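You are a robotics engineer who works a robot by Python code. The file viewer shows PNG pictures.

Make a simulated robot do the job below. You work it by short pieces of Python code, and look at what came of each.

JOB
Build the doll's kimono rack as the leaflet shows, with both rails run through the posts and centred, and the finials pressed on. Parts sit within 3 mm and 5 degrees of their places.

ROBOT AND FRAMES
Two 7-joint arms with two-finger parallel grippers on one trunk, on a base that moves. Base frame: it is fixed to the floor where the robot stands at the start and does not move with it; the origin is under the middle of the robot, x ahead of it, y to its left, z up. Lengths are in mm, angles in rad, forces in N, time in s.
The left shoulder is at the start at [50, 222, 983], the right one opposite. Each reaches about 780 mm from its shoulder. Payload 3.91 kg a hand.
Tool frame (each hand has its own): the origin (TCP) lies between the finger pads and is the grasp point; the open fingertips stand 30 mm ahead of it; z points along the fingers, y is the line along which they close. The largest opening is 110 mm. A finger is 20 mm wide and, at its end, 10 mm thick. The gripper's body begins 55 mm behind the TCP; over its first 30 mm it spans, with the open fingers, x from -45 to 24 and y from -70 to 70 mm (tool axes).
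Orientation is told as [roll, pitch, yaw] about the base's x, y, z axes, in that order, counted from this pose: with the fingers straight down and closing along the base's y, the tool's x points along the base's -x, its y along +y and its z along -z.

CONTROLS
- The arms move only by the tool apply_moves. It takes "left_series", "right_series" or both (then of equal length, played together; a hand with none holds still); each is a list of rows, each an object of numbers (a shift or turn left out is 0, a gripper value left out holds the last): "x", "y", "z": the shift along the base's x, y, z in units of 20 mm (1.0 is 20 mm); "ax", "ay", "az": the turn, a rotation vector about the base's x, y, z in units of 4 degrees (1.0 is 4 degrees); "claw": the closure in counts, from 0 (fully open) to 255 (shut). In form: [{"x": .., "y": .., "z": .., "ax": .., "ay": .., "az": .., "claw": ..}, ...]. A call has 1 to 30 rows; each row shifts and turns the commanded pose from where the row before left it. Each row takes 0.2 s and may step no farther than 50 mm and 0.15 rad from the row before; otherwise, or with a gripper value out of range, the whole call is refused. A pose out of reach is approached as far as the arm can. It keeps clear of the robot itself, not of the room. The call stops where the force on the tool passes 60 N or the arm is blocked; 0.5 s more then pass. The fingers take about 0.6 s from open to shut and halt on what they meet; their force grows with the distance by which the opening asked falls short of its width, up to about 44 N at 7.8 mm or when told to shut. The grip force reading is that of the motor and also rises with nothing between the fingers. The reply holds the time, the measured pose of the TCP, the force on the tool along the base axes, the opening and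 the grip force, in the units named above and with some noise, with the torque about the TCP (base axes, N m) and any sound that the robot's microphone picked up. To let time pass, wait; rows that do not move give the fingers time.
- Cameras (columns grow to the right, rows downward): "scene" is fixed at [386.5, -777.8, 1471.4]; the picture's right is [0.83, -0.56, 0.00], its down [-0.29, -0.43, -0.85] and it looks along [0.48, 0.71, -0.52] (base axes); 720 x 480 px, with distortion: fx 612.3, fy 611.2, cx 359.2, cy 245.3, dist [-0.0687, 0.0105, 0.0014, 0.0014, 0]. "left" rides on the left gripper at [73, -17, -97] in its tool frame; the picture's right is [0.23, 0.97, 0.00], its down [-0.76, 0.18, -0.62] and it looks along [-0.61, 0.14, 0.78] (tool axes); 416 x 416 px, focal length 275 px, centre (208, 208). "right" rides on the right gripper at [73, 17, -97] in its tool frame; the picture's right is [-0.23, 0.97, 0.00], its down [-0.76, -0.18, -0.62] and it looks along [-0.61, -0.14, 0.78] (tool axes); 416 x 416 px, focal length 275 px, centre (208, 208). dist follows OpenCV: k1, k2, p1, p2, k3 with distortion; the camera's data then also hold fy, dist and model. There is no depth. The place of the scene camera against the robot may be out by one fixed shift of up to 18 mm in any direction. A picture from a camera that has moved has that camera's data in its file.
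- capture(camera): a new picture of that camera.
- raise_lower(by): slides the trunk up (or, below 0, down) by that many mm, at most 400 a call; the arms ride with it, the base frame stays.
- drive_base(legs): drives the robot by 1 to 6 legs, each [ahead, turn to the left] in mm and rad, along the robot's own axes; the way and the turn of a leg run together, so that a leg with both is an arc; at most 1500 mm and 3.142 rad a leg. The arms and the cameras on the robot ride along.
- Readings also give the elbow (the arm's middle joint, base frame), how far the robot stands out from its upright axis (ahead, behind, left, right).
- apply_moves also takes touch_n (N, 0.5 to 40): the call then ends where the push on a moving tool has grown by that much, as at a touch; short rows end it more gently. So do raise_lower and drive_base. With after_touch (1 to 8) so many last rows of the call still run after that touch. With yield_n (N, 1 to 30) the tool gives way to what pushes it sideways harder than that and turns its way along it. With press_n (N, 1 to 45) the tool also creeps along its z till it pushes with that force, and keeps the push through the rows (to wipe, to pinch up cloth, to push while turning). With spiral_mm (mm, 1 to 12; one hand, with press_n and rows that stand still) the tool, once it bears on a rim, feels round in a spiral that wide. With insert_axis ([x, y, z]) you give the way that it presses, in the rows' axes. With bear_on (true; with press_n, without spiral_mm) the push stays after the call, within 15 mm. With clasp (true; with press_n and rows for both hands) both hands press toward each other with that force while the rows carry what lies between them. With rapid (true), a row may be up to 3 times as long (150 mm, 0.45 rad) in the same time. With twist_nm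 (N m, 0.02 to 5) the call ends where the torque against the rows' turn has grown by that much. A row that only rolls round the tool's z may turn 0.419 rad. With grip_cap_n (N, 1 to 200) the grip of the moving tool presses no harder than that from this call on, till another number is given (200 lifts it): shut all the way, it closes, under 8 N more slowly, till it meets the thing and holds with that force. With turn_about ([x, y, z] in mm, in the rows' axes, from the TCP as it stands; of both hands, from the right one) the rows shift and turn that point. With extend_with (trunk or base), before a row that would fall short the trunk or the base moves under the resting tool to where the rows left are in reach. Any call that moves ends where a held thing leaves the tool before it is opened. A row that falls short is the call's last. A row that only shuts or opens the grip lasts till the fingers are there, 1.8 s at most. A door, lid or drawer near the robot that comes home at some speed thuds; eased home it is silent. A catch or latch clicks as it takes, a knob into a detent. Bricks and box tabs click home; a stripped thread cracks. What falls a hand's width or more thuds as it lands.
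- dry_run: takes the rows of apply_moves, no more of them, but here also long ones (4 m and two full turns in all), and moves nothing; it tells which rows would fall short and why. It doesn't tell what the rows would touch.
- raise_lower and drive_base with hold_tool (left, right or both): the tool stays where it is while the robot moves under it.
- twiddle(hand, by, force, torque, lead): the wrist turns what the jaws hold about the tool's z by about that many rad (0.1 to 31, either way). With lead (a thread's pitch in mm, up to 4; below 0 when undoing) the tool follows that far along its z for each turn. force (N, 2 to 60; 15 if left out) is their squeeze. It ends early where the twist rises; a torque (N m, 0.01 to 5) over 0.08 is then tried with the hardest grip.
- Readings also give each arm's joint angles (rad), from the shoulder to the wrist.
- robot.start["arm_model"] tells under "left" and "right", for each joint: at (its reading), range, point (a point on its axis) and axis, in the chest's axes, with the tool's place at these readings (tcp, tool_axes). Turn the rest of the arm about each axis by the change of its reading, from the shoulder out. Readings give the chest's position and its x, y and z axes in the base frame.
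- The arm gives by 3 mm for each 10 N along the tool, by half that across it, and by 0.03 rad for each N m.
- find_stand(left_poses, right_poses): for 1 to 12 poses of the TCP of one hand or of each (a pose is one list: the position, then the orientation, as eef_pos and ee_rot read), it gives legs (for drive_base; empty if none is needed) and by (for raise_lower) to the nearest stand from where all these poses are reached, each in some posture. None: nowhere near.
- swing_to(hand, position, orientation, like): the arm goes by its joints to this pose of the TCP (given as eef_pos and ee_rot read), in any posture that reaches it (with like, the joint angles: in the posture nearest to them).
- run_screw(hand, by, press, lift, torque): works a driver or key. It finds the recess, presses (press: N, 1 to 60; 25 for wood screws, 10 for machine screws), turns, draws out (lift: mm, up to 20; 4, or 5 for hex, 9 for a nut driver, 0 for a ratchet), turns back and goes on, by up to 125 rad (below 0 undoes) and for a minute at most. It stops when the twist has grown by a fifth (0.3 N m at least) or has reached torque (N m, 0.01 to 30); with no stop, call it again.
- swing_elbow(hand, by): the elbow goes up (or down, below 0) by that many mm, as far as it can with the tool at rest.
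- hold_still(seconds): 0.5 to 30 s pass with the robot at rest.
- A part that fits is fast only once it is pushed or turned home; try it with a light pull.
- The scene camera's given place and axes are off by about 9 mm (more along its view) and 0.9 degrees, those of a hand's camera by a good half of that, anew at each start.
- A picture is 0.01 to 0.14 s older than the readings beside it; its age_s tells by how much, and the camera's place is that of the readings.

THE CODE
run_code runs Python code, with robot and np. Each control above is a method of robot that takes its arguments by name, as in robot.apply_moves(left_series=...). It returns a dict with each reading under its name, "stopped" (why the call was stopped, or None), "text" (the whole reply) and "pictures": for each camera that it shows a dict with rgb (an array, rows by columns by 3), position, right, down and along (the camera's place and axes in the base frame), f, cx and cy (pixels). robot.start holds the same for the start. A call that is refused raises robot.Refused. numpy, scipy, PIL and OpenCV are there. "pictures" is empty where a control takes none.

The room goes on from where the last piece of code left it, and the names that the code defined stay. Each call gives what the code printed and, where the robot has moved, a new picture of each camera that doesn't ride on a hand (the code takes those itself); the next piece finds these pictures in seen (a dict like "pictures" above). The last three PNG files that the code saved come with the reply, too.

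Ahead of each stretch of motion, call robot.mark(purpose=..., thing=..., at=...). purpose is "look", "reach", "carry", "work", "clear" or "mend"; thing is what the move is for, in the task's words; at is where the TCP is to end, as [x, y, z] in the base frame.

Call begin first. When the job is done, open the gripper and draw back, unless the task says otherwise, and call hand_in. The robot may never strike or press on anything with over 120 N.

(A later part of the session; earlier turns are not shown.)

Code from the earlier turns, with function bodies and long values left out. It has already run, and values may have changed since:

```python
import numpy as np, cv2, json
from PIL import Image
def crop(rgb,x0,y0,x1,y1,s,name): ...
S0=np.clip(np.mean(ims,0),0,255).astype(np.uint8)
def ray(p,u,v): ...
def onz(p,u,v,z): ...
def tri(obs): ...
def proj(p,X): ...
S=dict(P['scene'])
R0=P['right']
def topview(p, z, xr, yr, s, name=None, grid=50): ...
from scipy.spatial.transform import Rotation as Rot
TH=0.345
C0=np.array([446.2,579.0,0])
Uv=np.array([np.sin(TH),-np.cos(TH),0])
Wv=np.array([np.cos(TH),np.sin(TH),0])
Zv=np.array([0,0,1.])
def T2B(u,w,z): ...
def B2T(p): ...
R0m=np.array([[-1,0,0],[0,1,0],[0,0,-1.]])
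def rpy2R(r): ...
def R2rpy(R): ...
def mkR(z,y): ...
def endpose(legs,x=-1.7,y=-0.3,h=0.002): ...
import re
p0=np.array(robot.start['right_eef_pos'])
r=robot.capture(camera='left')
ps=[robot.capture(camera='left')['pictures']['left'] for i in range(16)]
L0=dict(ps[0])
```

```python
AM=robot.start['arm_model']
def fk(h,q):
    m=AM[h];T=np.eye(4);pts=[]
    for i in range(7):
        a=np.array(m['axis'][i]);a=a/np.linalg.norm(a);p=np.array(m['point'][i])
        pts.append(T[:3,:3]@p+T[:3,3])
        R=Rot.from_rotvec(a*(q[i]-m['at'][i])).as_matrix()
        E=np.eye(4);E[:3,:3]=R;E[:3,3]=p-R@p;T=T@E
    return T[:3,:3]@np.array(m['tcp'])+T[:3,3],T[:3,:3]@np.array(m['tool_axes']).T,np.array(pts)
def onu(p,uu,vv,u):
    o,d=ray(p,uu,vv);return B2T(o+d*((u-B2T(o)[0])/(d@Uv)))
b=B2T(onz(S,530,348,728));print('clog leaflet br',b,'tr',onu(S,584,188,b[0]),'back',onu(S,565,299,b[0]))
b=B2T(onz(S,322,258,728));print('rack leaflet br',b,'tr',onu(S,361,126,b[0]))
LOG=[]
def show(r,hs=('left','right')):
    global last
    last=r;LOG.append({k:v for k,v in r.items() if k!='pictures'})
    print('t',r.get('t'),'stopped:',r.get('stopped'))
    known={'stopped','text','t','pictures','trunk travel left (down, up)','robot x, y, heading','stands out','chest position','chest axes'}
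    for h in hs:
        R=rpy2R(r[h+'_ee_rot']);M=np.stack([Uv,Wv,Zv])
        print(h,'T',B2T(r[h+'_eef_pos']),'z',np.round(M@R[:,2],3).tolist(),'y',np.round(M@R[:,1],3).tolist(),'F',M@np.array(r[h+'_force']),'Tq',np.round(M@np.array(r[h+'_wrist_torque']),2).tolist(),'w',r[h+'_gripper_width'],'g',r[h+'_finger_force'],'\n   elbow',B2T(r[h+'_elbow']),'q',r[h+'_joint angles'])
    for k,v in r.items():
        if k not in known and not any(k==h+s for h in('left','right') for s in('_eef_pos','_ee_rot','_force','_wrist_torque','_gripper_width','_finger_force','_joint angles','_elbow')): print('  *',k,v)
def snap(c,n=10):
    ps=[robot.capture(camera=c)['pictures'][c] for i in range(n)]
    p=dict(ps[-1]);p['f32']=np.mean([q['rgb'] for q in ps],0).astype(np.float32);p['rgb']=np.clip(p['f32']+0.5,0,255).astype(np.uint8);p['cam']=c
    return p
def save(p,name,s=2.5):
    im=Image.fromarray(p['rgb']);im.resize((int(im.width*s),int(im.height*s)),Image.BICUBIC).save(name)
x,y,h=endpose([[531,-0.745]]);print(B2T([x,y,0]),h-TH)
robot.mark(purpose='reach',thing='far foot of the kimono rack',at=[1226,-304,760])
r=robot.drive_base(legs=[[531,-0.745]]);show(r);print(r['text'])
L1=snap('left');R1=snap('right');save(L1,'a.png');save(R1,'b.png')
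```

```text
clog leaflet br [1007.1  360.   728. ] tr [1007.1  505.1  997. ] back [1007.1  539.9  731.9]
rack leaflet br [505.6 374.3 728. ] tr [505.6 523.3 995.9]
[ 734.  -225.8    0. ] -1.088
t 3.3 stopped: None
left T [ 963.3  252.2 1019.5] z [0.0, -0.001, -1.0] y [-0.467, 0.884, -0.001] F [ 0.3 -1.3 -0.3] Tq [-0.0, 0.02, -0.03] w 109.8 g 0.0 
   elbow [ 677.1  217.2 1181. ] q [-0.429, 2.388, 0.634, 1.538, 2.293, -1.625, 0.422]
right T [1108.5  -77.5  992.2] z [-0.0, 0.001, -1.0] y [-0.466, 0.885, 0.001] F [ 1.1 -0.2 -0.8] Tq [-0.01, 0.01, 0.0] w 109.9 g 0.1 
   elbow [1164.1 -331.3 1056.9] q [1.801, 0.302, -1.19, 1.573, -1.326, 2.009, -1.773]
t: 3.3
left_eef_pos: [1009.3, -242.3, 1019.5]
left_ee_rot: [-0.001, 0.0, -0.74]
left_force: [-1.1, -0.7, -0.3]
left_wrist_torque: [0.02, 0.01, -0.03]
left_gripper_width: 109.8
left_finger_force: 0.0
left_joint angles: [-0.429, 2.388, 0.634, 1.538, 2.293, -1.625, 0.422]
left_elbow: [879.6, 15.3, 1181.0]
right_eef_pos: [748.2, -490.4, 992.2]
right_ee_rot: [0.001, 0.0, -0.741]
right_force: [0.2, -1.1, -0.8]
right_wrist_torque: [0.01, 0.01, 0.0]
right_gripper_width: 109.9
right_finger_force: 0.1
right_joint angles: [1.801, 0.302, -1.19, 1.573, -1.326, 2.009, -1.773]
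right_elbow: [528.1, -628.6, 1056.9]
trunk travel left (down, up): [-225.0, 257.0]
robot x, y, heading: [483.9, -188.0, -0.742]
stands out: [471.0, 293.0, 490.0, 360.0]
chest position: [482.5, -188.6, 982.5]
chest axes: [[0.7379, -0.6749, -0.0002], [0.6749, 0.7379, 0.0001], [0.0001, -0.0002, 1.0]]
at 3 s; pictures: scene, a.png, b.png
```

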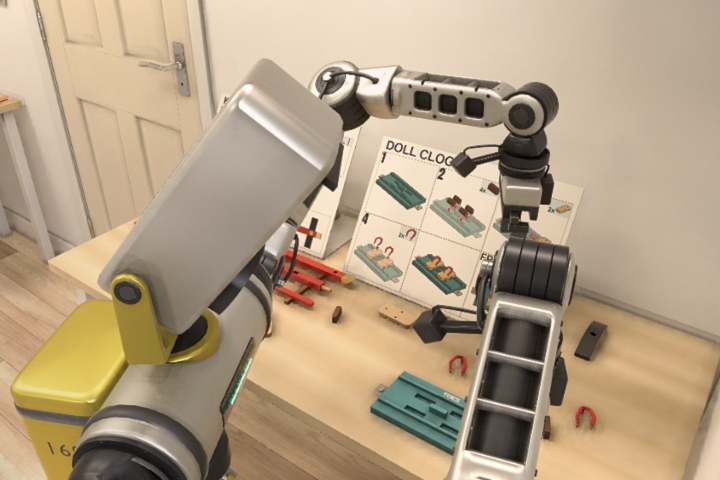

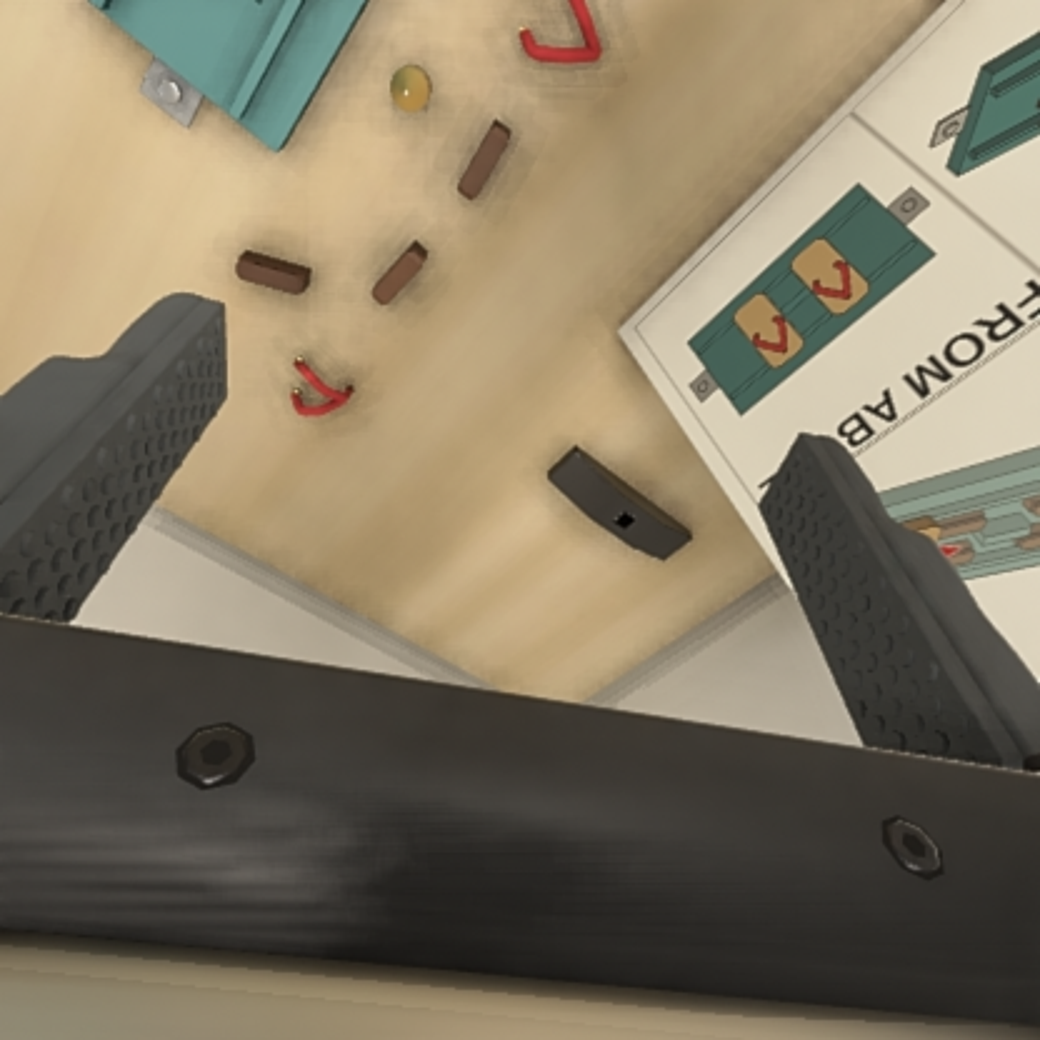

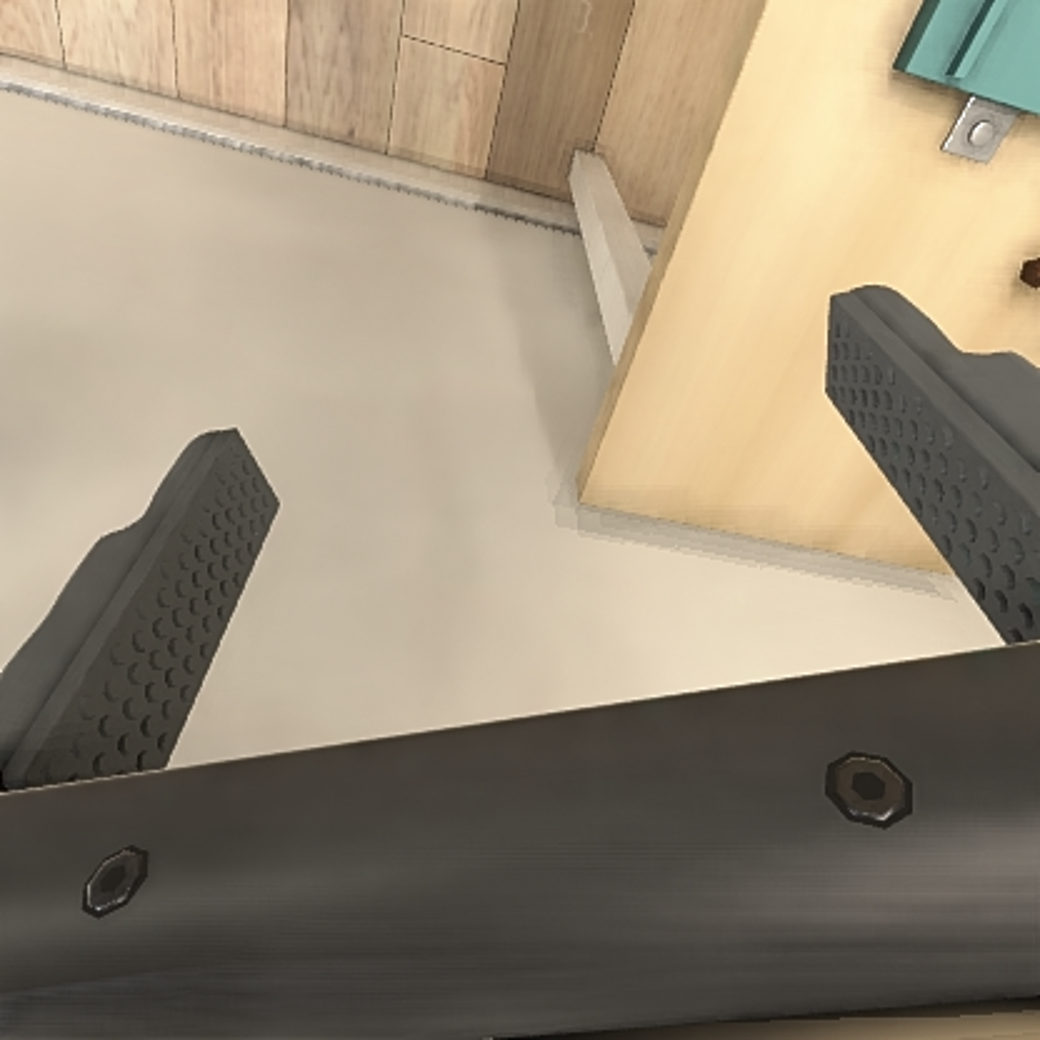

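```python
print('other table',B2T(onz(S,50,265,0)),B2T(onz(S,22,104,740)),'corner',B2T(onz(S,49,261,728)))
np.set_printoptions(precision=4,suppress=True)
for p,r_,h in ((L0,robot.start,'left'),(L1,last,'left'),(R0,robot.start,'right'),(R1,last,'right')):
    R=rpy2R(r_[h+'_ee_rot']);t=np.array(r_[h+'_eef_pos'])
    print(h,R.T@(p['position']-t),R.T@p['right'],R.T@p['down'],R.T@p['along'])
np.set_printoptions(precision=1,suppress=True)
def sheet(items,name,cols=4):
    # items: (rgb,cx,cy,half,scale[,marks])
    tiles=[]
    for it in items:
        rgb,cx,cy,hf,s=it[:5]
        cx=int(round(cx));cy=int(round(cy))
        im=np.array(Image.fromarray(rgb).crop((cx-hf,cy-hf,cx+hf,cy+hf)).resize((2*hf*s,2*hf*s),Image.BICUBIC))
        st=5 if hf<=25 else 10 if hf<=60 else 20
        for k in range(cx-hf,cx+hf):
            if k%st==0:
                c=int((k-cx+hf+0.5)*s);cv2.line(im,(c,0),(c,8),(0,0,255),1);cv2.putText(im,str(k),(c-10,20),0,0.35,(0,0,255),1)
        for k in range(cy-hf,cy+hf):
            if k%st==0:
                c=int((k-cy+hf+0.5)*s);cv2.line(im,(0,c),(8,c),(0,0,255),1);cv2.putText(im,str(k),(10,c+4),0,0.35,(0,0,255),1)
        if len(it)>5:
            for (a,b) in np.atleast_2d(it[5]):
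                cv2.drawMarker(im,(int((a-cx+hf+0.5)*s),int((b-cy+hf+0.5)*s)),(0,255,0),cv2.MARKER_CROSS,10,1)
        tiles.append(im)
    H=max(t.shape[0] for t in tiles);rows=(len(tiles)+cols-1)//cols
    out=np.zeros((H*rows,H*min(cols,len(tiles)),3),np.uint8)
    for i,t in enumerate(tiles): out[(i//cols)*H:(i//cols)*H+t.shape[0],(i%cols)*H:(i%cols)*H+t.shape[1]]=t
    Image.fromarray(out).save(name)
its=[]
for p,h in ((L1,'left'),(R1,'right')):
    R=rpy2R(last[h+'_ee_rot']);t=np.array(last[h+'_eef_pos'])
    for sy in (-1,1):
        uv=proj(p,[t+R@np.array([sx*10,sy*55,30]) for sx in(1,-1)]);print(h,uv)
        c=uv.mean(0);its.append((p['rgb'],c[0],c[1],40,8,uv))
sheet(its,'a.png',2)
```

```text
other table [-1177.1   484.      0. ] [-1115.8   534.2   740. ] corner [  9.5  -2.6 728. ]
left [ 72.5822 -19.1727 -98.6726] [0.2272 0.9739 0.0005] [-0.7621  0.1781 -0.6225] [-0.6064  0.1411  0.7826]
left [ 71.2859 -17.3865 -97.6827] [ 0.2259  0.9742 -0.0016] [-0.7622  0.1758 -0.6231] [-0.6067  0.142   0.7823]
right [ 72.0041  16.304  -95.9884] [-0.2283  0.9736  0.0002] [-0.7629 -0.1788 -0.6212] [-0.6047 -0.1419  0.7836]
right [ 71.9049  17.802  -97.4822] [-0.2258  0.9742  0.002 ] [-0.7629 -0.1756 -0.6223] [-0.6058 -0.142   0.7829]
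left [[102.2 125.7]
 [102.5 161.7]]
left [[313.4 170.5]
 [297.6 199.6]]
right [[102.4 172. ]
 [118.2 201. ]]
right [[313.1 127.6]
 [312.9 163.4]]
at 3 s; pictures: a.png
```

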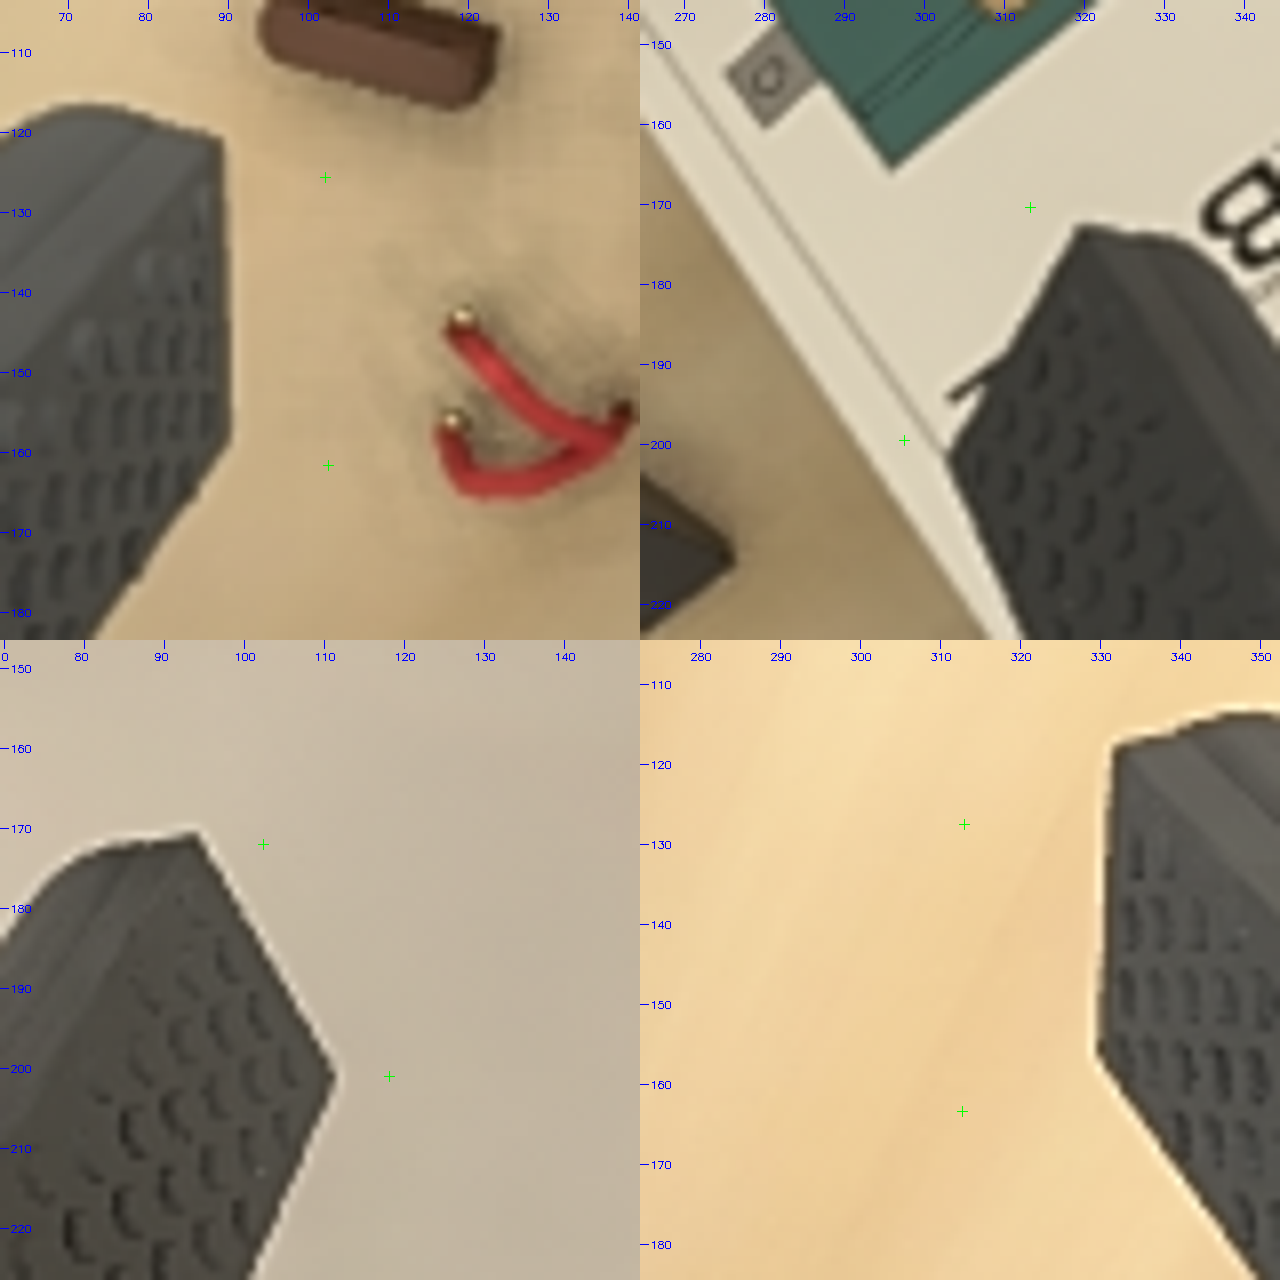

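```python
sheet([(L1['rgb'],248,202,40,10),(L1['rgb'],164,36,40,10),(S0,591,340,25,16),(S0,482,394,25,16)],'a.png',2)
for z in (745,753,760): print('hole',B2T(onz(L1,249.1,207.6,z)))
print(B2T(tri([(L1,249.1,207.6),(S,592.6,333.3)])[0]),tri([(L1,249.1,207.6),(S,592.6,333.3)])[1])
print('leaflet corner',B2T(onz(L1,247,132,728)))
print('corner tri',B2T(tri([(L1,247,132),(S,529.5,348.5)])[0]))
print('jig screw',B2T(tri([(L1,67.3,35.5),(R1,392,52)])[0]),tri([(L1,67.3,35.5),(R1,392,52)])[1])
print('right table corner',B2T(onz(R1,232,200,728)))
```

```text
hole [1085.1  450.9  745. ]
hole [1081.3  445.6  753. ]
hole [1078.   440.9  760. ]
[1089.6  457.1  736.7] [0.7, 0.7]
leaflet corner [995.7 356.  728. ]
corner tri [1001.4  362.2  720.5]
jig screw [1039.8  110.   754.7] [2.8, 2.8]
right table corner [1288.4   11.2  728. ]
at 3 s; pictures: a.png
```

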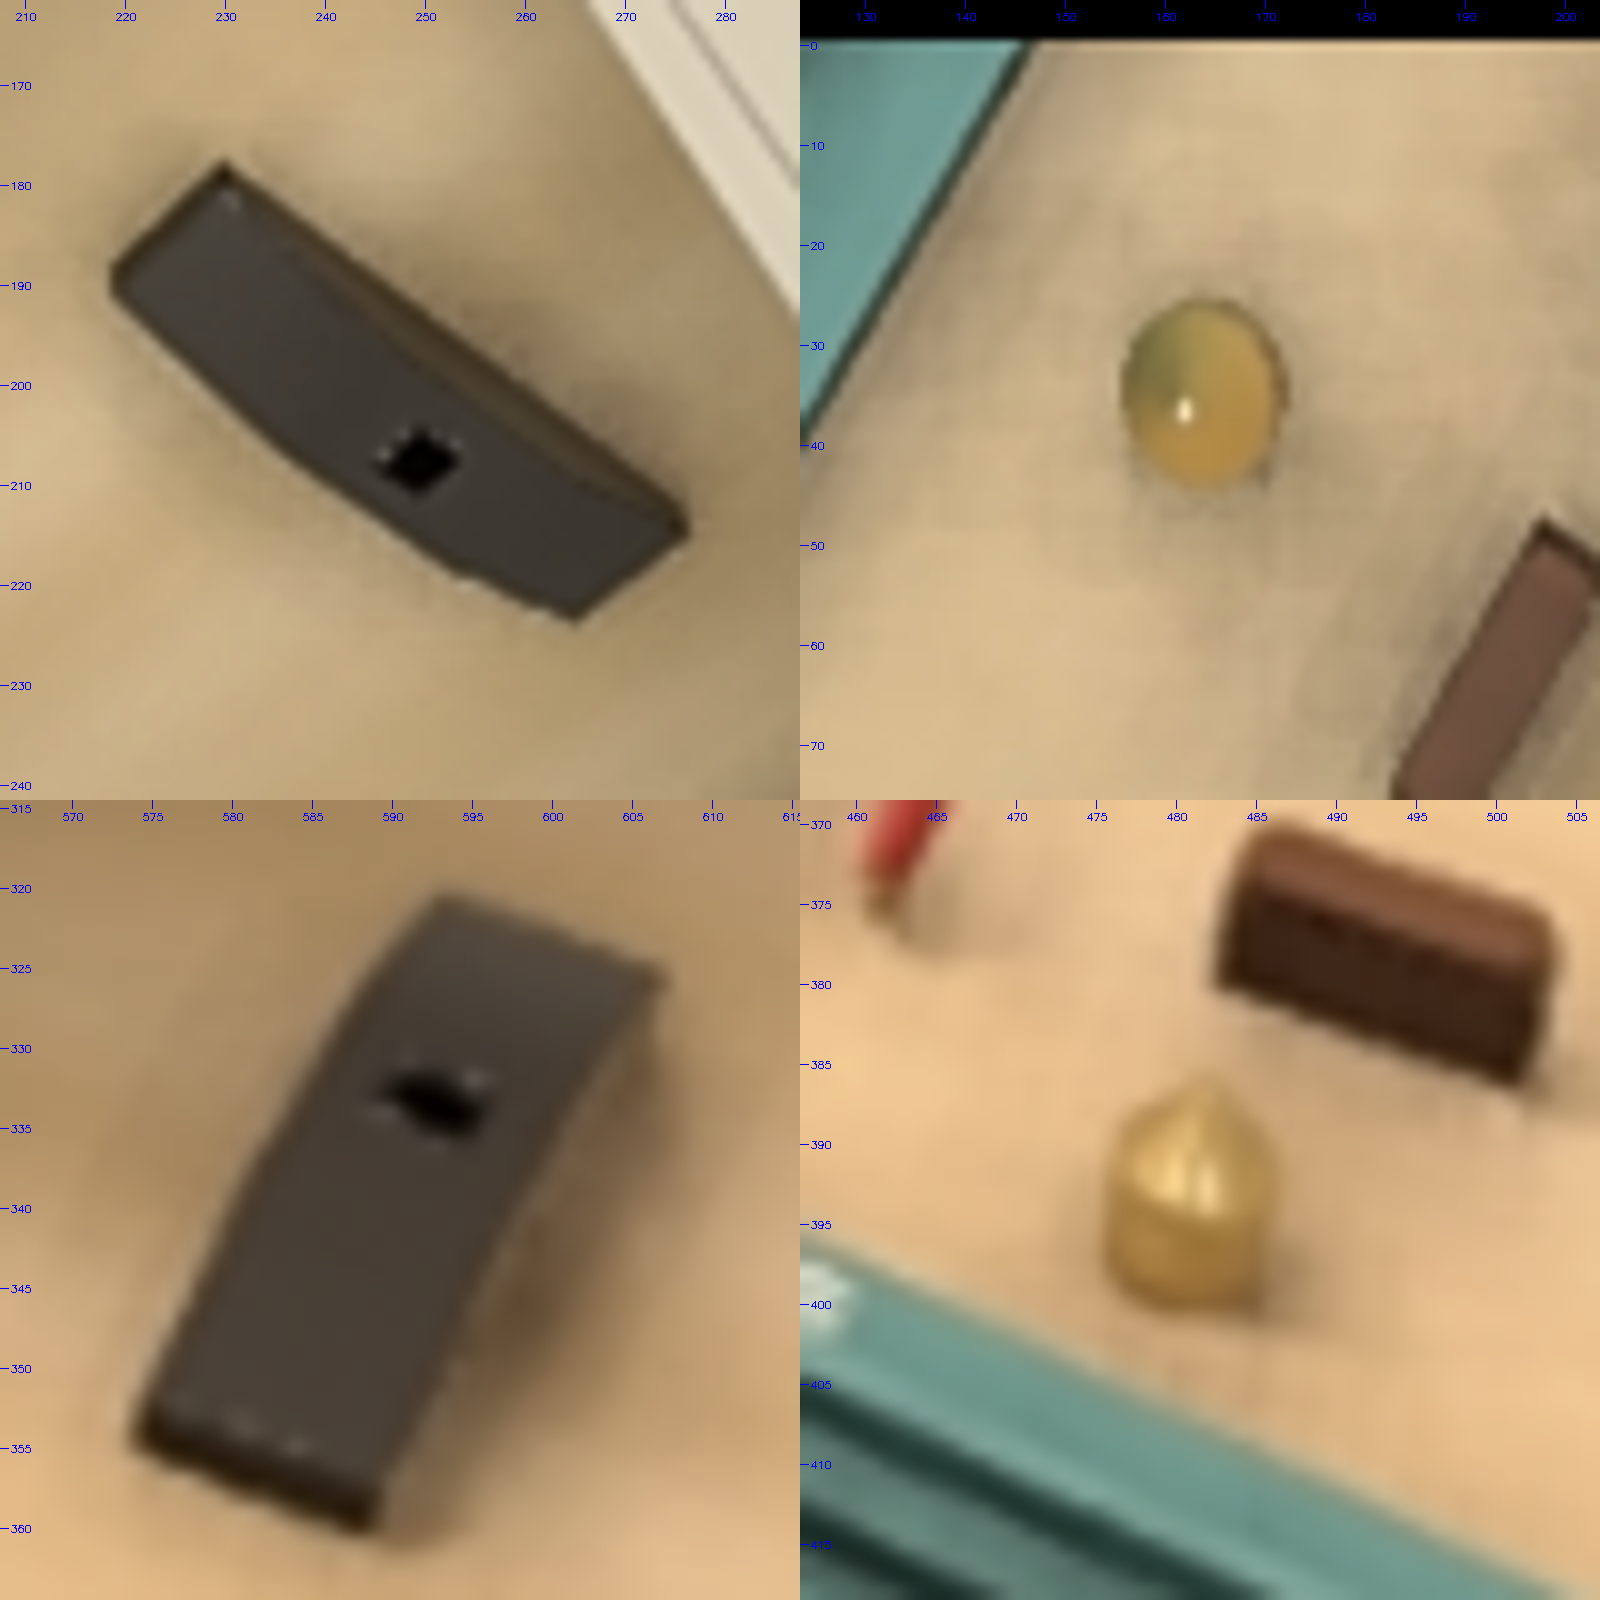

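```python
from scipy.spatial.transform import Slerp
MT=np.stack([Uv,Wv,Zv],1)  # table->base
def RT(z,y): return mkR(z,y)   # in table axes
def meas(h,r=None):
    r=r or last
    return B2T(r[h+'_eef_pos']),MT.T@rpy2R(r[h+'_ee_rot'])
CMD={h:meas(h) for h in('left','right')}
def claw(w): return float(np.clip(255*(1-w/110),0,255))
def path(h,wps,step=35,astep=0.12,n=None,smooth=True,start=None):
    """wps: list of (p,R) in the table frame; gives poses along a rounded path"""
    p0,R0_=start or CMD[h]
    Ps=[np.array(p0,float)]+[np.array(w[0],float) for w in wps];Rs=[R0_]
    for w in wps: Rs.append(w[1] if w[1] is not None else Rs[-1])
    seg=[max(np.linalg.norm(Ps[i+1]-Ps[i])/step,Rot.from_matrix(Rs[i+1]@Rs[i].T).magnitude()/astep,1e-3) for i in range(len(wps))]
    s=np.concatenate([[0],np.cumsum(seg)]);L=s[-1]
    N=n or (int(np.ceil(L))+(1 if smooth and L>2 else 0))
    if smooth and N>3:
        v=np.ones(N);v[0]=v[-1]=0.5;t=np.cumsum(v)/v.sum()*L
    else: t=np.arange(1,N+1)/N*L
    t=np.clip(t,0,L);sl=Slerp(s,Rot.from_matrix(Rs))
    return [(np.array([np.interp(a,s,[p[k] for p in Ps]) for k in range(3)]),sl(a).as_matrix()) for a in t]
def torows(h,poses,w=None,wat=0):
    p,R=CMD[h];rows=[]
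    for i,(q,Q) in enumerate(poses):
        d=MT@(q-p)/20;a=MT@Rot.from_matrix(Q@R.T).as_rotvec()/np.radians(4)
        row=dict(x=float(d[0]),y=float(d[1]),z=float(d[2]),ax=float(a[0]),ay=float(a[1]),az=float(a[2]))
        if w is not None and i>=wat: row['claw']=claw(w)
        rows.append(row);p,R=q,Q
    return rows
def run(left=None,right=None,wl=None,wr=None,wat=0,dry=False,hold=0,**kw):
    ps={h:list(v) for h,v in(('left',left),('right',right)) if v is not None}
    N=max(len(v) for v in ps.values())+hold
    for h in ps: ps[h]+= [ps[h][-1]]*(N-len(ps[h]))
    args={h+'_series':torows(h,ps[h],{'left':wl,'right':wr}[h],wat) for h in ps}
    if dry:
        t=robot.dry_run(**args)['text'];print('dry',N,'rows:',t);return t
    r=robot.apply_moves(**args,**kw);show(r,tuple(ps))
    for h in ps:
        m=meas(h,r)
        if r['stopped'] or kw.get('press_n') or kw.get('yield_n'): CMD[h]=m
        else:
            CMD[h]=ps[h][-1];print('   err',h,m[0]-CMD[h][0],np.round(Rot.from_matrix(m[1]@CMD[h][1].T).as_rotvec()*1000,1))
    return r
SH={}
def shot(name,h,n=12,r=None):
    p=snap(h,n);p['tool']=meas(h,r);p['name']=name;p['reading']={k:v for k,v in (r or last).items() if k!='pictures'};SH[name]=p;return p
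for nm,p,h,r_ in(('L0',L0,'left',robot.start),('R0',R0,'right',robot.start),('L1',L1,'left',last),('R1',R1,'right',last)):
    p['tool']=meas(h,r_);p['name']=nm;p['cam']=h;p['reading']={k:v for k,v in r_.items() if k!='pictures'};SH[nm]=p
    if 'f32' not in p: p['f32']=p['rgb'].astype(np.float32)
a=np.radians(30)
RB=RT([0,np.sin(a),-np.cos(a)],[-1,0,0])
gB=np.array([1088,435,760.])
pp=path('left',[(gB-85*RB[:,2],RB)])
run(left=pp+path('left',[(gB,RB)],start=pp[-1]),dry=True)
```

```text
dry 15 rows: left hand would fall short: row 12, 13, 14, 15 (row 12: joint 1, 2 at its end (1 is at the shoulder); short by 8.0 mm and 0.0 rad; another posture of the arm reaches the last pose; with extend_with the robot looks for a place from which the rows are in reach)
at 3 s; pictures: scene
```

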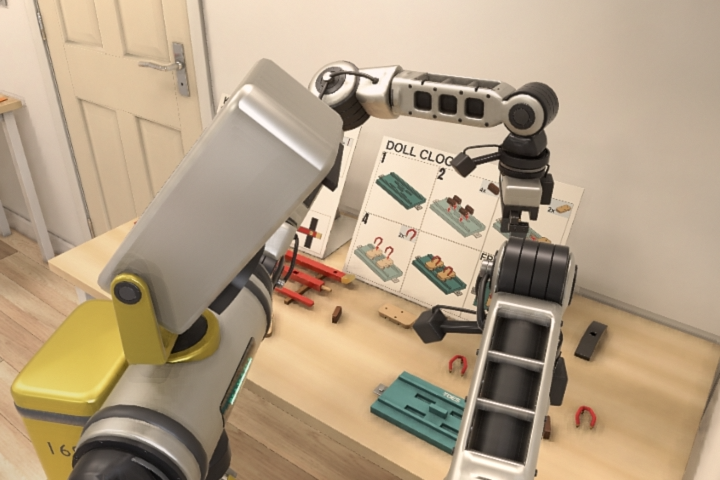

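```python
from scipy.optimize import least_squares
def fkJ(h,q):
    m=AM[h];R=np.eye(3);t=np.zeros(3);pts=[];axs=[]
    for i in range(7):
        a=np.array(m['axis'][i]);a=a/np.linalg.norm(a);p=np.array(m['point'][i])
        pts.append(R@p+t);axs.append(R@a)
        th=q[i]-m['at'][i];K=np.array([[0,-a[2],a[1]],[a[2],0,-a[0]],[-a[1],a[0],0]])
        E=np.eye(3)+np.sin(th)*K+(1-np.cos(th))*K@K
        t=t+R@(p-E@p);R=R@E
    P_=R@np.array(m['tcp'])+t;pts=np.array(pts);axs=np.array(axs)
    J=np.vstack([np.cross(axs,P_-pts).T,axs.T*300])
    return P_,R@np.array(m['tool_axes']).T,pts,J
def standT(u,w,th,z=983):
    f=np.array([-np.sin(th),np.cos(th),0]);l=np.array([-np.cos(th),-np.sin(th),0])
    return np.array([u,w,z]),np.stack([f,l,[0,0,1]],1)
def curstand():
    x,y,h=last['robot x, y, heading'];b=B2T([x,y,0]);return standT(b[0],b[1],h-TH,last['chest position'][2])
def ik(h,st,p,R,q0,it=60,center=0.0):
    lim=np.array(AM[h]['range']);q=np.array(q0,float);pc=st[1].T@(np.array(p)-st[0]);Rc=st[1].T@R
    mid=lim.mean(1);hw=(lim[:,1]-lim[:,0])/2
    for k in range(it):
        P_,Q,pts,J=fkJ(h,q)
        e=np.concatenate([pc-P_,300*Rot.from_matrix(Rc@Q.T).as_rotvec()])
        if np.linalg.norm(e)<0.05 and (center==0 or k>it-10): break
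        n=np.linalg.norm(e)
        if n>80: e=e*80/n
        fr=np.ones(7)
        for rep in range(3):
            Jf=J*fr;Ji=Jf.T@np.linalg.inv(Jf@Jf.T+25*np.eye(6));dq=Ji@e
            if center and k<it-10:
                x=(q-mid)/hw;dq+=fr*((np.eye(7)-Ji@Jf)@(-center*x**7/hw))
            bad=((q+dq<lim[:,0])|(q+dq>lim[:,1]))&(fr>0)
            if not bad.any(): break
            fr[bad]=0
        q=np.clip(q+dq,lim[:,0],lim[:,1])
    P_,Q,pts,J=fkJ(h,q)
    err=np.linalg.norm(pc-P_)+300*Rot.from_matrix(Rc@Q.T).magnitude()
    return q,err,(st[1]@pts.T).T+st[0]
def margin(h,q):
    lim=np.array(AM[h]['range']);return float(np.min(np.minimum(q-lim[:,0],lim[:,1]-q)))
rng=np.random.default_rng(0)
def branches(h,st,p,R,n=30):
    lim=np.array(AM[h]['range']);out={}
    for i in range(n):
        q,e,pts=ik(h,st,p,R,rng.uniform(lim[:,0],lim[:,1]),it=70,center=0.5)
        if e<1:
            k=('F' if q[1]>np.pi/2 else 'N','+' if q[5]>0 else '-',int(np.sign(q[2])))
            if k not in out or margin(h,q)>out[k][0]: out[k]=(margin(h,q),q,pts[3])
    return out
def pb(nm,h,st,p,R):
    print(nm)
    for k,v in sorted(branches(h,st,p,R).items()): print('   ',k,round(v[0],2),np.round(v[1],2).tolist(),v[2].round())
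st=curstand()
pb('B pre','left',st,gB-85*RB[:,2],RB);pb('B','left',st,gB,RB)
ms=standT(350,-300,0,1080)
s3=np.sqrt(3)/2
pb('L1','left',ms,[165,90,760],RB)
pb('L2','left',ms,[150,315,770],RT([0,0,-1],[0,1,0]))
pb('L3','left',ms,[270,90,780],RT([0,0,-1],[0,1,0]))
pb('L4','left',ms,[80,265,760],RT([-.5,0,-s3],[0,1,0]))
pb('L5','left',ms,[165,90,830],RT([s3,0,-.5],[0,1,0]))
pb('L7','left',ms,[-100,90,850],RT([.7,0,-.7],[0,1,0]))
```

```text
B pre
    ('F', '-', 1) 0.0 [-1.15, 2.55, 0.8, 1.16, 1.57, -1.24, 1.61] [ 815.  244. 1074.]
    ('N', '+', -1) 0.54 [1.75, 0.7, -1.84, 1.16, -1.91, 1.47, -1.57] [ 802.  264. 1020.]
    ('N', '+', 1) 0.28 [1.1, -0.12, 0.48, 1.16, 2.27, 1.68, -2.61] [929.  99. 863.]
    ('N', '-', -1) 0.51 [1.72, 0.71, -1.78, 1.16, 1.19, -1.49, 1.56] [ 802.  265. 1013.]
    ('N', '-', 1) 0.29 [1.08, -0.08, 0.41, 1.16, -0.8, -1.71, 0.57] [922. 108. 857.]
B
    ('N', '+', -1) 0.71 [1.56, 0.66, -1.8, 0.94, -1.97, 1.3, -1.66] [816. 259. 976.]
    ('N', '+', 1) 0.36 [1.07, -0.04, 0.58, 0.94, 2.29, 1.45, -2.54] [914. 120. 854.]
    ('N', '-', -1) 0.71 [1.57, 0.66, -1.81, 0.94, 1.18, -1.29, 1.48] [816. 259. 978.]
    ('N', '-', 1) 0.43 [1.03, 0.03, 0.43, 0.94, -0.71, -1.5, 0.66] [902. 133. 846.]
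L1
    ('N', '+', -1) 0.25 [1.27, 0.94, -1.86, 2.24, -2.61, 1.23, -1.57] [-101.  -69. 1017.]
    ('N', '+', 1) 0.0 [-0.09, -0.39, 0.06, 2.24, 2.86, 1.56, 2.86] [ 241. -256.  804.]
    ('N', '-', -1) 0.28 [-0.03, 0.22, -0.27, 2.23, 0.04, -1.64, 0.35] [  67. -240.  788.]
L2
    ('N', '+', -1) 0.45 [1.31, 0.2, -1.34, 0.49, -1.85, 1.42, 1.85] [  89.   37. 1007.]
    ('N', '+', 1) 0.16 [1.23, -0.24, 1.0, 0.49, 2.14, 1.49, 1.4] [183.  30. 993.]
    ('N', '-', -1) 0.45 [1.42, 0.19, -1.83, 0.49, 1.76, -1.31, -1.28] [  90.   42. 1031.]
    ('N', '-', 1) 0.33 [1.12, -0.08, 0.15, 0.49, -0.17, -1.61, -1.57] [147.  26. 970.]
L3
    ('N', '+', -1) 0.15 [1.09, 0.51, -1.37, 1.85, -1.98, 1.64, 2.85] [ -1. -10. 959.]
    ('N', '-', -1) 0.66 [1.46, 0.51, -1.81, 1.85, 1.39, -1.32, -0.19] [   1.   18. 1045.]
L4
    ('N', '+', -1) 0.49 [1.41, 0.36, -1.86, 0.94, -1.92, 1.52, 2.26] [  41.   31. 1028.]
    ('N', '+', 1) 0.19 [0.83, -0.22, 0.24, 0.94, 2.29, 1.68, 1.43] [187. -22. 897.]
    ('N', '-', -1) 0.48 [1.39, 0.36, -1.83, 0.94, 1.2, -1.53, -0.89] [  41.   30. 1025.]
L5
    ('F', '+', 1) 0.05 [-1.1, 2.31, 0.29, 1.8, 0.4, 0.78, 0.73] [ -89.  -59. 1156.]
    ('F', '-', 1) 0.08 [-1.07, 2.39, 0.2, 1.8, -2.6, -0.82, -2.52] [ -73.  -47. 1168.]
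    ('N', '+', -1) 0.71 [1.24, 1.21, -1.69, 1.8, -0.59, 0.84, 1.51] [-144. -134. 1037.]
    ('N', '+', 1) 0.03 [1.88, -0.18, 2.53, 1.8, 1.55, 1.68, 0.12] [ 169.   36. 1153.]
    ('N', '-', -1) 0.71 [0.31, 0.95, -0.44, 1.8, 1.96, -1.23, -1.27] [-109. -177.  913.]
L7
    ('F', '-', -1) 0.11 [-0.98, 2.34, -0.31, 1.2, -2.75, -1.39, -2.57] [ -91.  -72. 1176.]
    ('F', '-', 1) 0.11 [-1.04, 1.89, 0.45, 1.2, 2.76, -1.39, -2.1] [-153. -154. 1115.]
    ('N', '+', -1) 0.5 [1.34, 1.39, -1.63, 1.2, -0.74, 1.51, 1.24] [-161. -178. 1062.]
    ('N', '+', 1) 0.26 [1.82, 0.39, 2.25, 1.2, 1.16, 1.75, 0.21] [   0.   14. 1135.]
    ('N', '-', -1) 0.48 [1.18, 1.39, -1.42, 1.2, 2.36, -1.53, -1.88] [-161. -180. 1054.]
at 3 s; pictures: none, as the robot has not moved
```

```python
q0=np.array(last['left_joint angles'])
for tgt in ([1085,330,900],[1070,280,940],gB-85*RB[:,2]):
  for seed in ([1.72,0.71,-1.78,1.16,1.19,-1.49,1.56],[1.95,0.8,-2.1,1.16,1.19,-1.49,1.56]):
    q1,e,pts=ik('left',st,tgt,RB,seed)
    print('target',tgt,np.round(q1,2).tolist(),round(e,2))
    for a in np.linspace(0,1,9):
        P_,Q,pts,J=fkJ('left',q0+(q1-q0)*a)
        print('  ',st[1]@P_+st[0],'wrist',st[1]@pts[5]+st[0],'elbow',st[1]@pts[3]+st[0])
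```

```text
target [1085, 330, 900] [1.85, 0.7, -1.74, 1.36, 1.25, -1.7, 1.68] 0.0
   [ 966.1  252.1 1019.7] wrist [ 966.   251.6 1209.7] elbow [ 680.6  219.1 1180.5]
   [ 880.8  346.5 1022.4] wrist [ 863.1  338.9 1211.4] elbow [ 602.3  229.6 1153. ]
   [811.1 401.5 978.5] wrist [ 781.8  401.  1166.2] elbow [ 551.2  240.6 1099.6]
   [788.2 421.9 906.8] wrist [ 752.5  437.3 1092.8] elbow [ 536.4  254.5 1035.8]
   [817.9 415.8 838.5] wrist [ 783.6  447.  1022.8] elbow [559.1 270.7 979.8]
   [883.4 392.9 797.9] wrist [859.9 427.8 983.2] elbow [611.4 285.3 947.5]
   [960.7 364.6 794.8] wrist [952.  380.4 983.9] elbow [679.4 292.4 948.4]
   [1031.1  341.7  828.9] wrist [1032.1  311.6 1016.5] elbow [746.5 285.8 983.2]
   [1085.  330.  900.] wrist [1085.1  235.  1064.5] elbow [ 798.3  260.8 1044.4]
target [1085, 330, 900] [1.98, 0.67, -1.96, 1.36, 1.39, -1.59, 1.71] 0.0
   [ 966.1  252.1 1019.7] wrist [ 966.   251.6 1209.7] elbow [ 680.6  219.1 1180.5]
   [ 878.8  347.8 1020.3] wrist [ 858.6  342.9 1209.1] elbow [ 599.4  229.2 1152.4]
   [810.5 401.1 971.2] wrist [ 775.7  406.2 1157.9] elbow [ 547.6  240.2 1096.7]
   [794.4 417.1 894.9] wrist [ 750.8  441.  1078.3] elbow [ 535.3  254.8 1031.1]
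   [832.9 404.7 825.9] wrist [ 790.4  446.4 1006.3] elbow [562.4 272.  976.1]
   [903.7 375.4 788.2] wrist [873.7 421.5 970.1] elbow [619.1 287.1 948.9]
   [979.4 344.3 788.4] wrist [966.6 369.4 976.3] elbow [688.8 293.1 958.3]
   [1042.3  326.7  824.8] wrist [1041.1  301.4 1013.1] elbow [ 753.2  283.3 1003. ]
   [1085.  330.  900.] wrist [1085.1  235.  1064.5] elbow [ 797.1  253.1 1072.5]
target [1070, 280, 940] [1.93, 0.7, -1.69, 1.51, 1.32, -1.84, 1.79] 0.0
   [ 966.1  252.1 1019.7] wrist [ 966.   251.6 1209.7] elbow [ 680.6  219.1 1180.5]
   [ 879.   338.6 1023.7] wrist [ 863.4  332.9 1213. ] elbow [ 600.8  228.8 1153.5]
   [812.  385.7 982.9] wrist [ 785.   389.8 1170.9] elbow [ 549.1  239.5 1099.7]
   [793.6 399.9 917.8] wrist [ 759.7  422.  1103.4] elbow [ 535.1  253.8 1035.8]
   [826.2 389.2 859.3] wrist [ 793.8  427.6 1042.5] elbow [559.3 270.8 981. ]
   [891.2 362.2 829.4] wrist [ 869.6  403.2 1013.7] elbow [613.1 286.1 951.8]
   [963.9 328.8 834.9] wrist [ 956.8  348.5 1023.8] elbow [681.3 293.2 957.5]
   [1026.3  299.3  872.7] wrist [1027.9  270.6 1060.5] elbow [746.5 285.4 997.9]
   [1070.  280.  940.] wrist [1070.1  185.  1104.5] elbow [ 793.7  257.6 1063.8]
target [1070, 280, 940] [2.07, 0.67, -1.92, 1.51, 1.45, -1.72, 1.82] 0.03
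   [ 966.1  252.1 1019.7] wrist [ 966.   251.6 1209.7] elbow [ 680.6  219.1 1180.5]
   [ 877.3  340.  1022.2] wrist [ 858.6  336.7 1211.3] elbow [ 597.6  228.2 1152.9]
   [812.1 385.6 976.8] wrist [ 778.6  394.9 1163.6] elbow [ 545.2  238.8 1096.8]
   [800.8 395.7 908. ] wrist [ 757.9  425.8 1090.6] elbow [ 533.7  254.  1031.2]
   [842.4 378.8 849.7] wrist [ 800.7  427.3 1028.6] elbow [562.6 272.2 977.9]
   [912.4 345.2 823.4] wrist [ 883.4  397.  1003.9] elbow [620.7 288.  954.5]
   [983.  308.6 832. ] wrist [ 971.   337.2 1019.5] elbow [690.  293.7 969.7]
   [1037.6  284.   870.7] wrist [1036.3  259.9 1059.1] elbow [ 751.1  282.1 1020.5]
   [1070.  280.  940.] wrist [1070.1  185.  1104.5] elbow [ 788.6  248.3 1094.5]
target [1088.   392.5  833.6] [1.72, 0.71, -1.78, 1.16, 1.19, -1.49, 1.56] 0.02
   [ 966.1  252.1 1019.7] wrist [ 966.   251.6 1209.7] elbow [ 680.6  219.1 1180.5]
   [ 884.   356.1 1020.1] wrist [ 863.4  346.4 1208.7] elbow [ 604.9  230.9 1152.4]
   [810.7 421.  972.4] wrist [ 778.3  414.5 1159.5] elbow [ 554.5  242.3 1099.7]
   [780.2 449.  892.5] wrist [ 742.5  455.4 1078.6] elbow [ 538.5  255.6 1036.3]
   [802.3 448.4 811.1] wrist [766.9 469.2 996.6] elbow [558.3 270.4 978.6]
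   [864.  430.3 754.8] wrist [839.4 455.7 941.5] elbow [607.6 283.7 941.6]
   [943.  408.1 737.4] wrist [933.6 417.3 926.9] elbow [674.4 290.5 934.8]
   [1021.   393.9  762.6] wrist [1022.2  360.9  949.7] elbow [743.7 285.6 960.3]
   [1088.   392.5  833.6] wrist [1088.1  297.5  998.2] elbow [ 801.6  264.6 1013. ]
target [1088.   392.5  833.6] [1.83, 0.68, -2.0, 1.16, 1.34, -1.4, 1.59] 0.02
   [ 966.1  252.1 1019.7] wrist [ 966.   251.6 1209.7] elbow [ 680.6  219.1 1180.5]
   [ 881.6  357.3 1017.2] wrist [ 859.1  350.5 1205.7] elbow [ 602.2  230.5 1151.7]
   [809.2 420.3 963.5] wrist [ 772.4  419.9 1149.9] elbow [ 551.3  242.  1096.8]
   [784.6 443.6 877.9] wrist [ 740.4  458.9 1062.1] elbow [ 537.4  255.9 1031.6]
   [815.  436.3 794.5] wrist [772.7 468.2 977. ] elbow [561.3 271.5 974.4]
   [882.2 412.  740.3] wrist [852.1 449.1 924.2] elbow [615.1 285.3 941.4]
   [960.1 387.7 726.5] wrist [947.6 406.7 915.2] elbow [684.2 291.4 941.8]
   [1031.4  379.4  755.7] wrist [1031.1  351.6  943.6] elbow [752.3 284.2 976.3]
   [1088.   392.5  833.6] wrist [1088.1  297.5  998.1] elbow [ 804.6  259.3 1037.5]
at 3 s; pictures: none, as the robot has not moved
```

```python
for dz in (0,-40,-80,-120):
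  for tilt in (15,22,30,40):
    a=np.radians(tilt);R=RT([0,np.sin(a),-np.cos(a)],[-1,0,0])
    s2=(st[0]+[0,0,dz],st[1])
    q,e,pts=ik('left',s2,gB,R,[-1.1,2.5,0.8,1.16,1.57,-1.24,1.61],it=120,center=0.3)
    print(dz,tilt,np.round(q,2).tolist(),round(e,1),'elbow',pts[3],'wrist',pts[5])
```

```text
0 15 [-1.1, 2.5, 0.49, 1.14, 2.02, -0.94, 1.33] 70.8 elbow [ 795.7  252.  1077.4] wrist [1034.9  363.5  960.5]
0 22 [-1.1, 2.5, 0.51, 1.2, 1.83, -0.93, 1.48] 65.1 elbow [ 795.9  251.8 1077.7] wrist [1038.2  347.5  953.3]
0 30 [-1.1, 2.5, 0.52, 1.27, 1.62, -0.93, 1.66] 62.8 elbow [ 796.   251.7 1077.8] wrist [1039.6  329.1  943.5]
0 40 [-1.1, 2.5, 0.52, 1.36, 1.36, -0.96, 1.87] 66.4 elbow [ 796.1  251.7 1077.9] wrist [1037.5  307.1  929.6]
-40 15 [-1.1, 2.5, 0.58, 1.06, 2.0, -1.07, 1.29] 54.5 elbow [ 796.7  251.  1038.8] wrist [1046.2  367.7  952.5]
-40 22 [-1.1, 2.5, 0.6, 1.13, 1.83, -1.05, 1.42] 47.5 elbow [ 796.9  250.8 1039. ] wrist [1050.7  351.1  945. ]
-40 30 [-1.1, 2.5, 0.61, 1.2, 1.63, -1.04, 1.58] 43.4 elbow [ 797.   250.7 1039.2] wrist [1053.4  331.7  934.2]
-40 40 [-1.1, 2.5, 0.61, 1.3, 1.38, -1.06, 1.78] 44.5 elbow [ 797.   250.7 1039.2] wrist [1052.7  308.3  918.2]
-80 15 [-1.1, 2.5, 0.69, 0.99, 1.96, -1.2, 1.26] 43.4 elbow [ 797.7  249.9 1000.4] wrist [1054.4  370.8  947.3]
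-80 22 [-1.1, 2.5, 0.71, 1.05, 1.8, -1.17, 1.37] 35.0 elbow [ 797.8  249.8 1000.7] wrist [1060.1  353.9  939.8]
-80 30 [-1.1, 2.5, 0.72, 1.13, 1.62, -1.16, 1.51] 29.1 elbow [ 797.9  249.7 1000.8] wrist [1064.4  333.9  928.6]
-80 40 [-1.1, 2.5, 0.72, 1.24, 1.39, -1.17, 1.69] 27.4 elbow [ 797.8  249.7 1000.8] wrist [1065.6  309.5  911. ]
-120 15 [-1.1, 2.5, 0.82, 0.91, 1.89, -1.33, 1.22] 37.7 elbow [798.5 248.7 962.4] wrist [1058.7  372.3  943.9]
-120 22 [-1.1, 2.5, 0.84, 0.98, 1.75, -1.3, 1.32] 28.1 elbow [798.6 248.6 962.7] wrist [1065.5  355.4  936.8]
-120 30 [-1.13, 2.56, 0.83, 0.96, 1.63, -1.28, 1.4] 3.7 elbow [815.8 240.9 959.3] wrist [1085.   339.   924.7]
-120 40 [-1.13, 2.55, 0.83, 1.09, 1.41, -1.28, 1.57] 0.0 elbow [813.2 242.5 958.8] wrist [1088.1  312.9  905.5]
at 3 s; pictures: none, as the robot has not moved
```

```python
for dth in (-0.25,-0.3,-0.35,-0.4):
  for tilt in (22,30):
    a=np.radians(tilt);R=RT([0,np.sin(a),-np.cos(a)],[-1,0,0])
    s2=standT(734,-226,-1.087+dth,983)
    q,e,pts=ik('left',s2,gB,R,[-1.1,2.5,0.8,1.16,1.57,-1.24,1.61],it=120,center=0.1)
    print(dth,tilt,np.round(q,2).tolist(),round(e,1),'elbow',pts[3],'wrist',pts[5])
```

```text
-0.25 22 [-1.03, 2.26, 0.35, 1.17, 1.84, -0.97, 1.46] 0.0 elbow [ 851.9  261.4 1066.8] wrist [1088.1  363.8  936.2]
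-0.25 30 [-1.02, 2.27, 0.33, 1.27, 1.61, -0.95, 1.67] 0.0 elbow [ 852.   260.1 1070.3] wrist [1088.1  340.   924.5]
-0.3 22 [-0.96, 2.18, 0.29, 1.22, 1.78, -0.97, 1.48] 0.0 elbow [ 850.4  266.4 1068. ] wrist [1088.1  363.8  936.2]
-0.3 30 [-0.94, 2.19, 0.28, 1.32, 1.56, -0.96, 1.69] 0.0 elbow [ 851.1  265.  1071.4] wrist [1088.1  340.   924.5]
-0.35 22 [-0.87, 2.08, 0.25, 1.27, 1.71, -1.0, 1.5] 0.0 elbow [ 846.4  272.4 1065. ] wrist [1088.1  363.8  936.2]
-0.35 30 [-0.86, 2.09, 0.23, 1.37, 1.5, -0.99, 1.7] 0.0 elbow [ 847.2  271.2 1068. ] wrist [1088.1  340.   924.5]
-0.4 22 [-0.77, 1.97, 0.22, 1.31, 1.61, -1.05, 1.52] 0.0 elbow [ 838.9  279.5 1055.1] wrist [1088.1  363.8  936.2]
-0.4 30 [-0.76, 1.98, 0.2, 1.41, 1.41, -1.05, 1.7] 0.0 elbow [ 839.2  278.9 1057.4] wrist [1088.1  340.   924.5]
at 3 s; pictures: none, as the robot has not moved
```

```python
robot.mark(purpose='reach',thing='far foot of the kimono rack',at=list(map(float,T2B(*gB))))
r=robot.drive_base(legs=[[0,-0.3]]);show(r)
CMD={h:meas(h) for h in('left','right')}
shot('L2','left');shot('R2','right')
pp=path('left',[(gB-85*RB[:,2],RB)])
t=run(left=pp+path('left',[(gB,RB)],start=pp[-1]),dry=True)
if 'fall short' not in t:
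    run(left=pp,wl=56)
    save(shot('L3','left'),'a.png')
```

```text
t 5.0 stopped: None
left T [1094.7  160.  1020.6] z [0.001, 0.0, -1.0] y [-0.18, 0.984, 0.0] F [0.5 0.4 0.1] Tq [0.02, -0.04, 0.0] w 109.8 g 0.1 
   elbow [ 814.4  212.4 1180.3] q [-0.429, 2.386, 0.634, 1.538, 2.293, -1.625, 0.422]
right T [1134.1 -195.8  993.3] z [-0.001, -0.0, -1.0] y [-0.182, 0.983, -0.0] F [-0.3 -0.4  0.3] Tq [0.0, 0.0, 0.01] w 109.9 g 0.0 
   elbow [1115.1 -452.6 1057.5] q [1.801, 0.302, -1.19, 1.574, -1.326, 2.009, -1.772]
dry 18 rows: every row is in reach
t 8.3 stopped: None
left T [1087.7  393.8  833.6] z [0.002, 0.499, -0.866] y [-1.0, -0.005, -0.004] F [-0.1 -0.7 -1.2] Tq [-0.01, -0.02, 0.03] w 55.7 g 0.1 
   elbow [ 835.4  249.1 1124.7] q [-0.656, 2.281, 0.138, 1.499, 1.655, -1.066, 1.733]
  * left joints allow a turn about the tool's z of [4.712, -1.396]
   err left [-0.3  1.3 -0. ] [-0.6 -4.3  4.5]
at 8 s; pictures: scene, a.png
```

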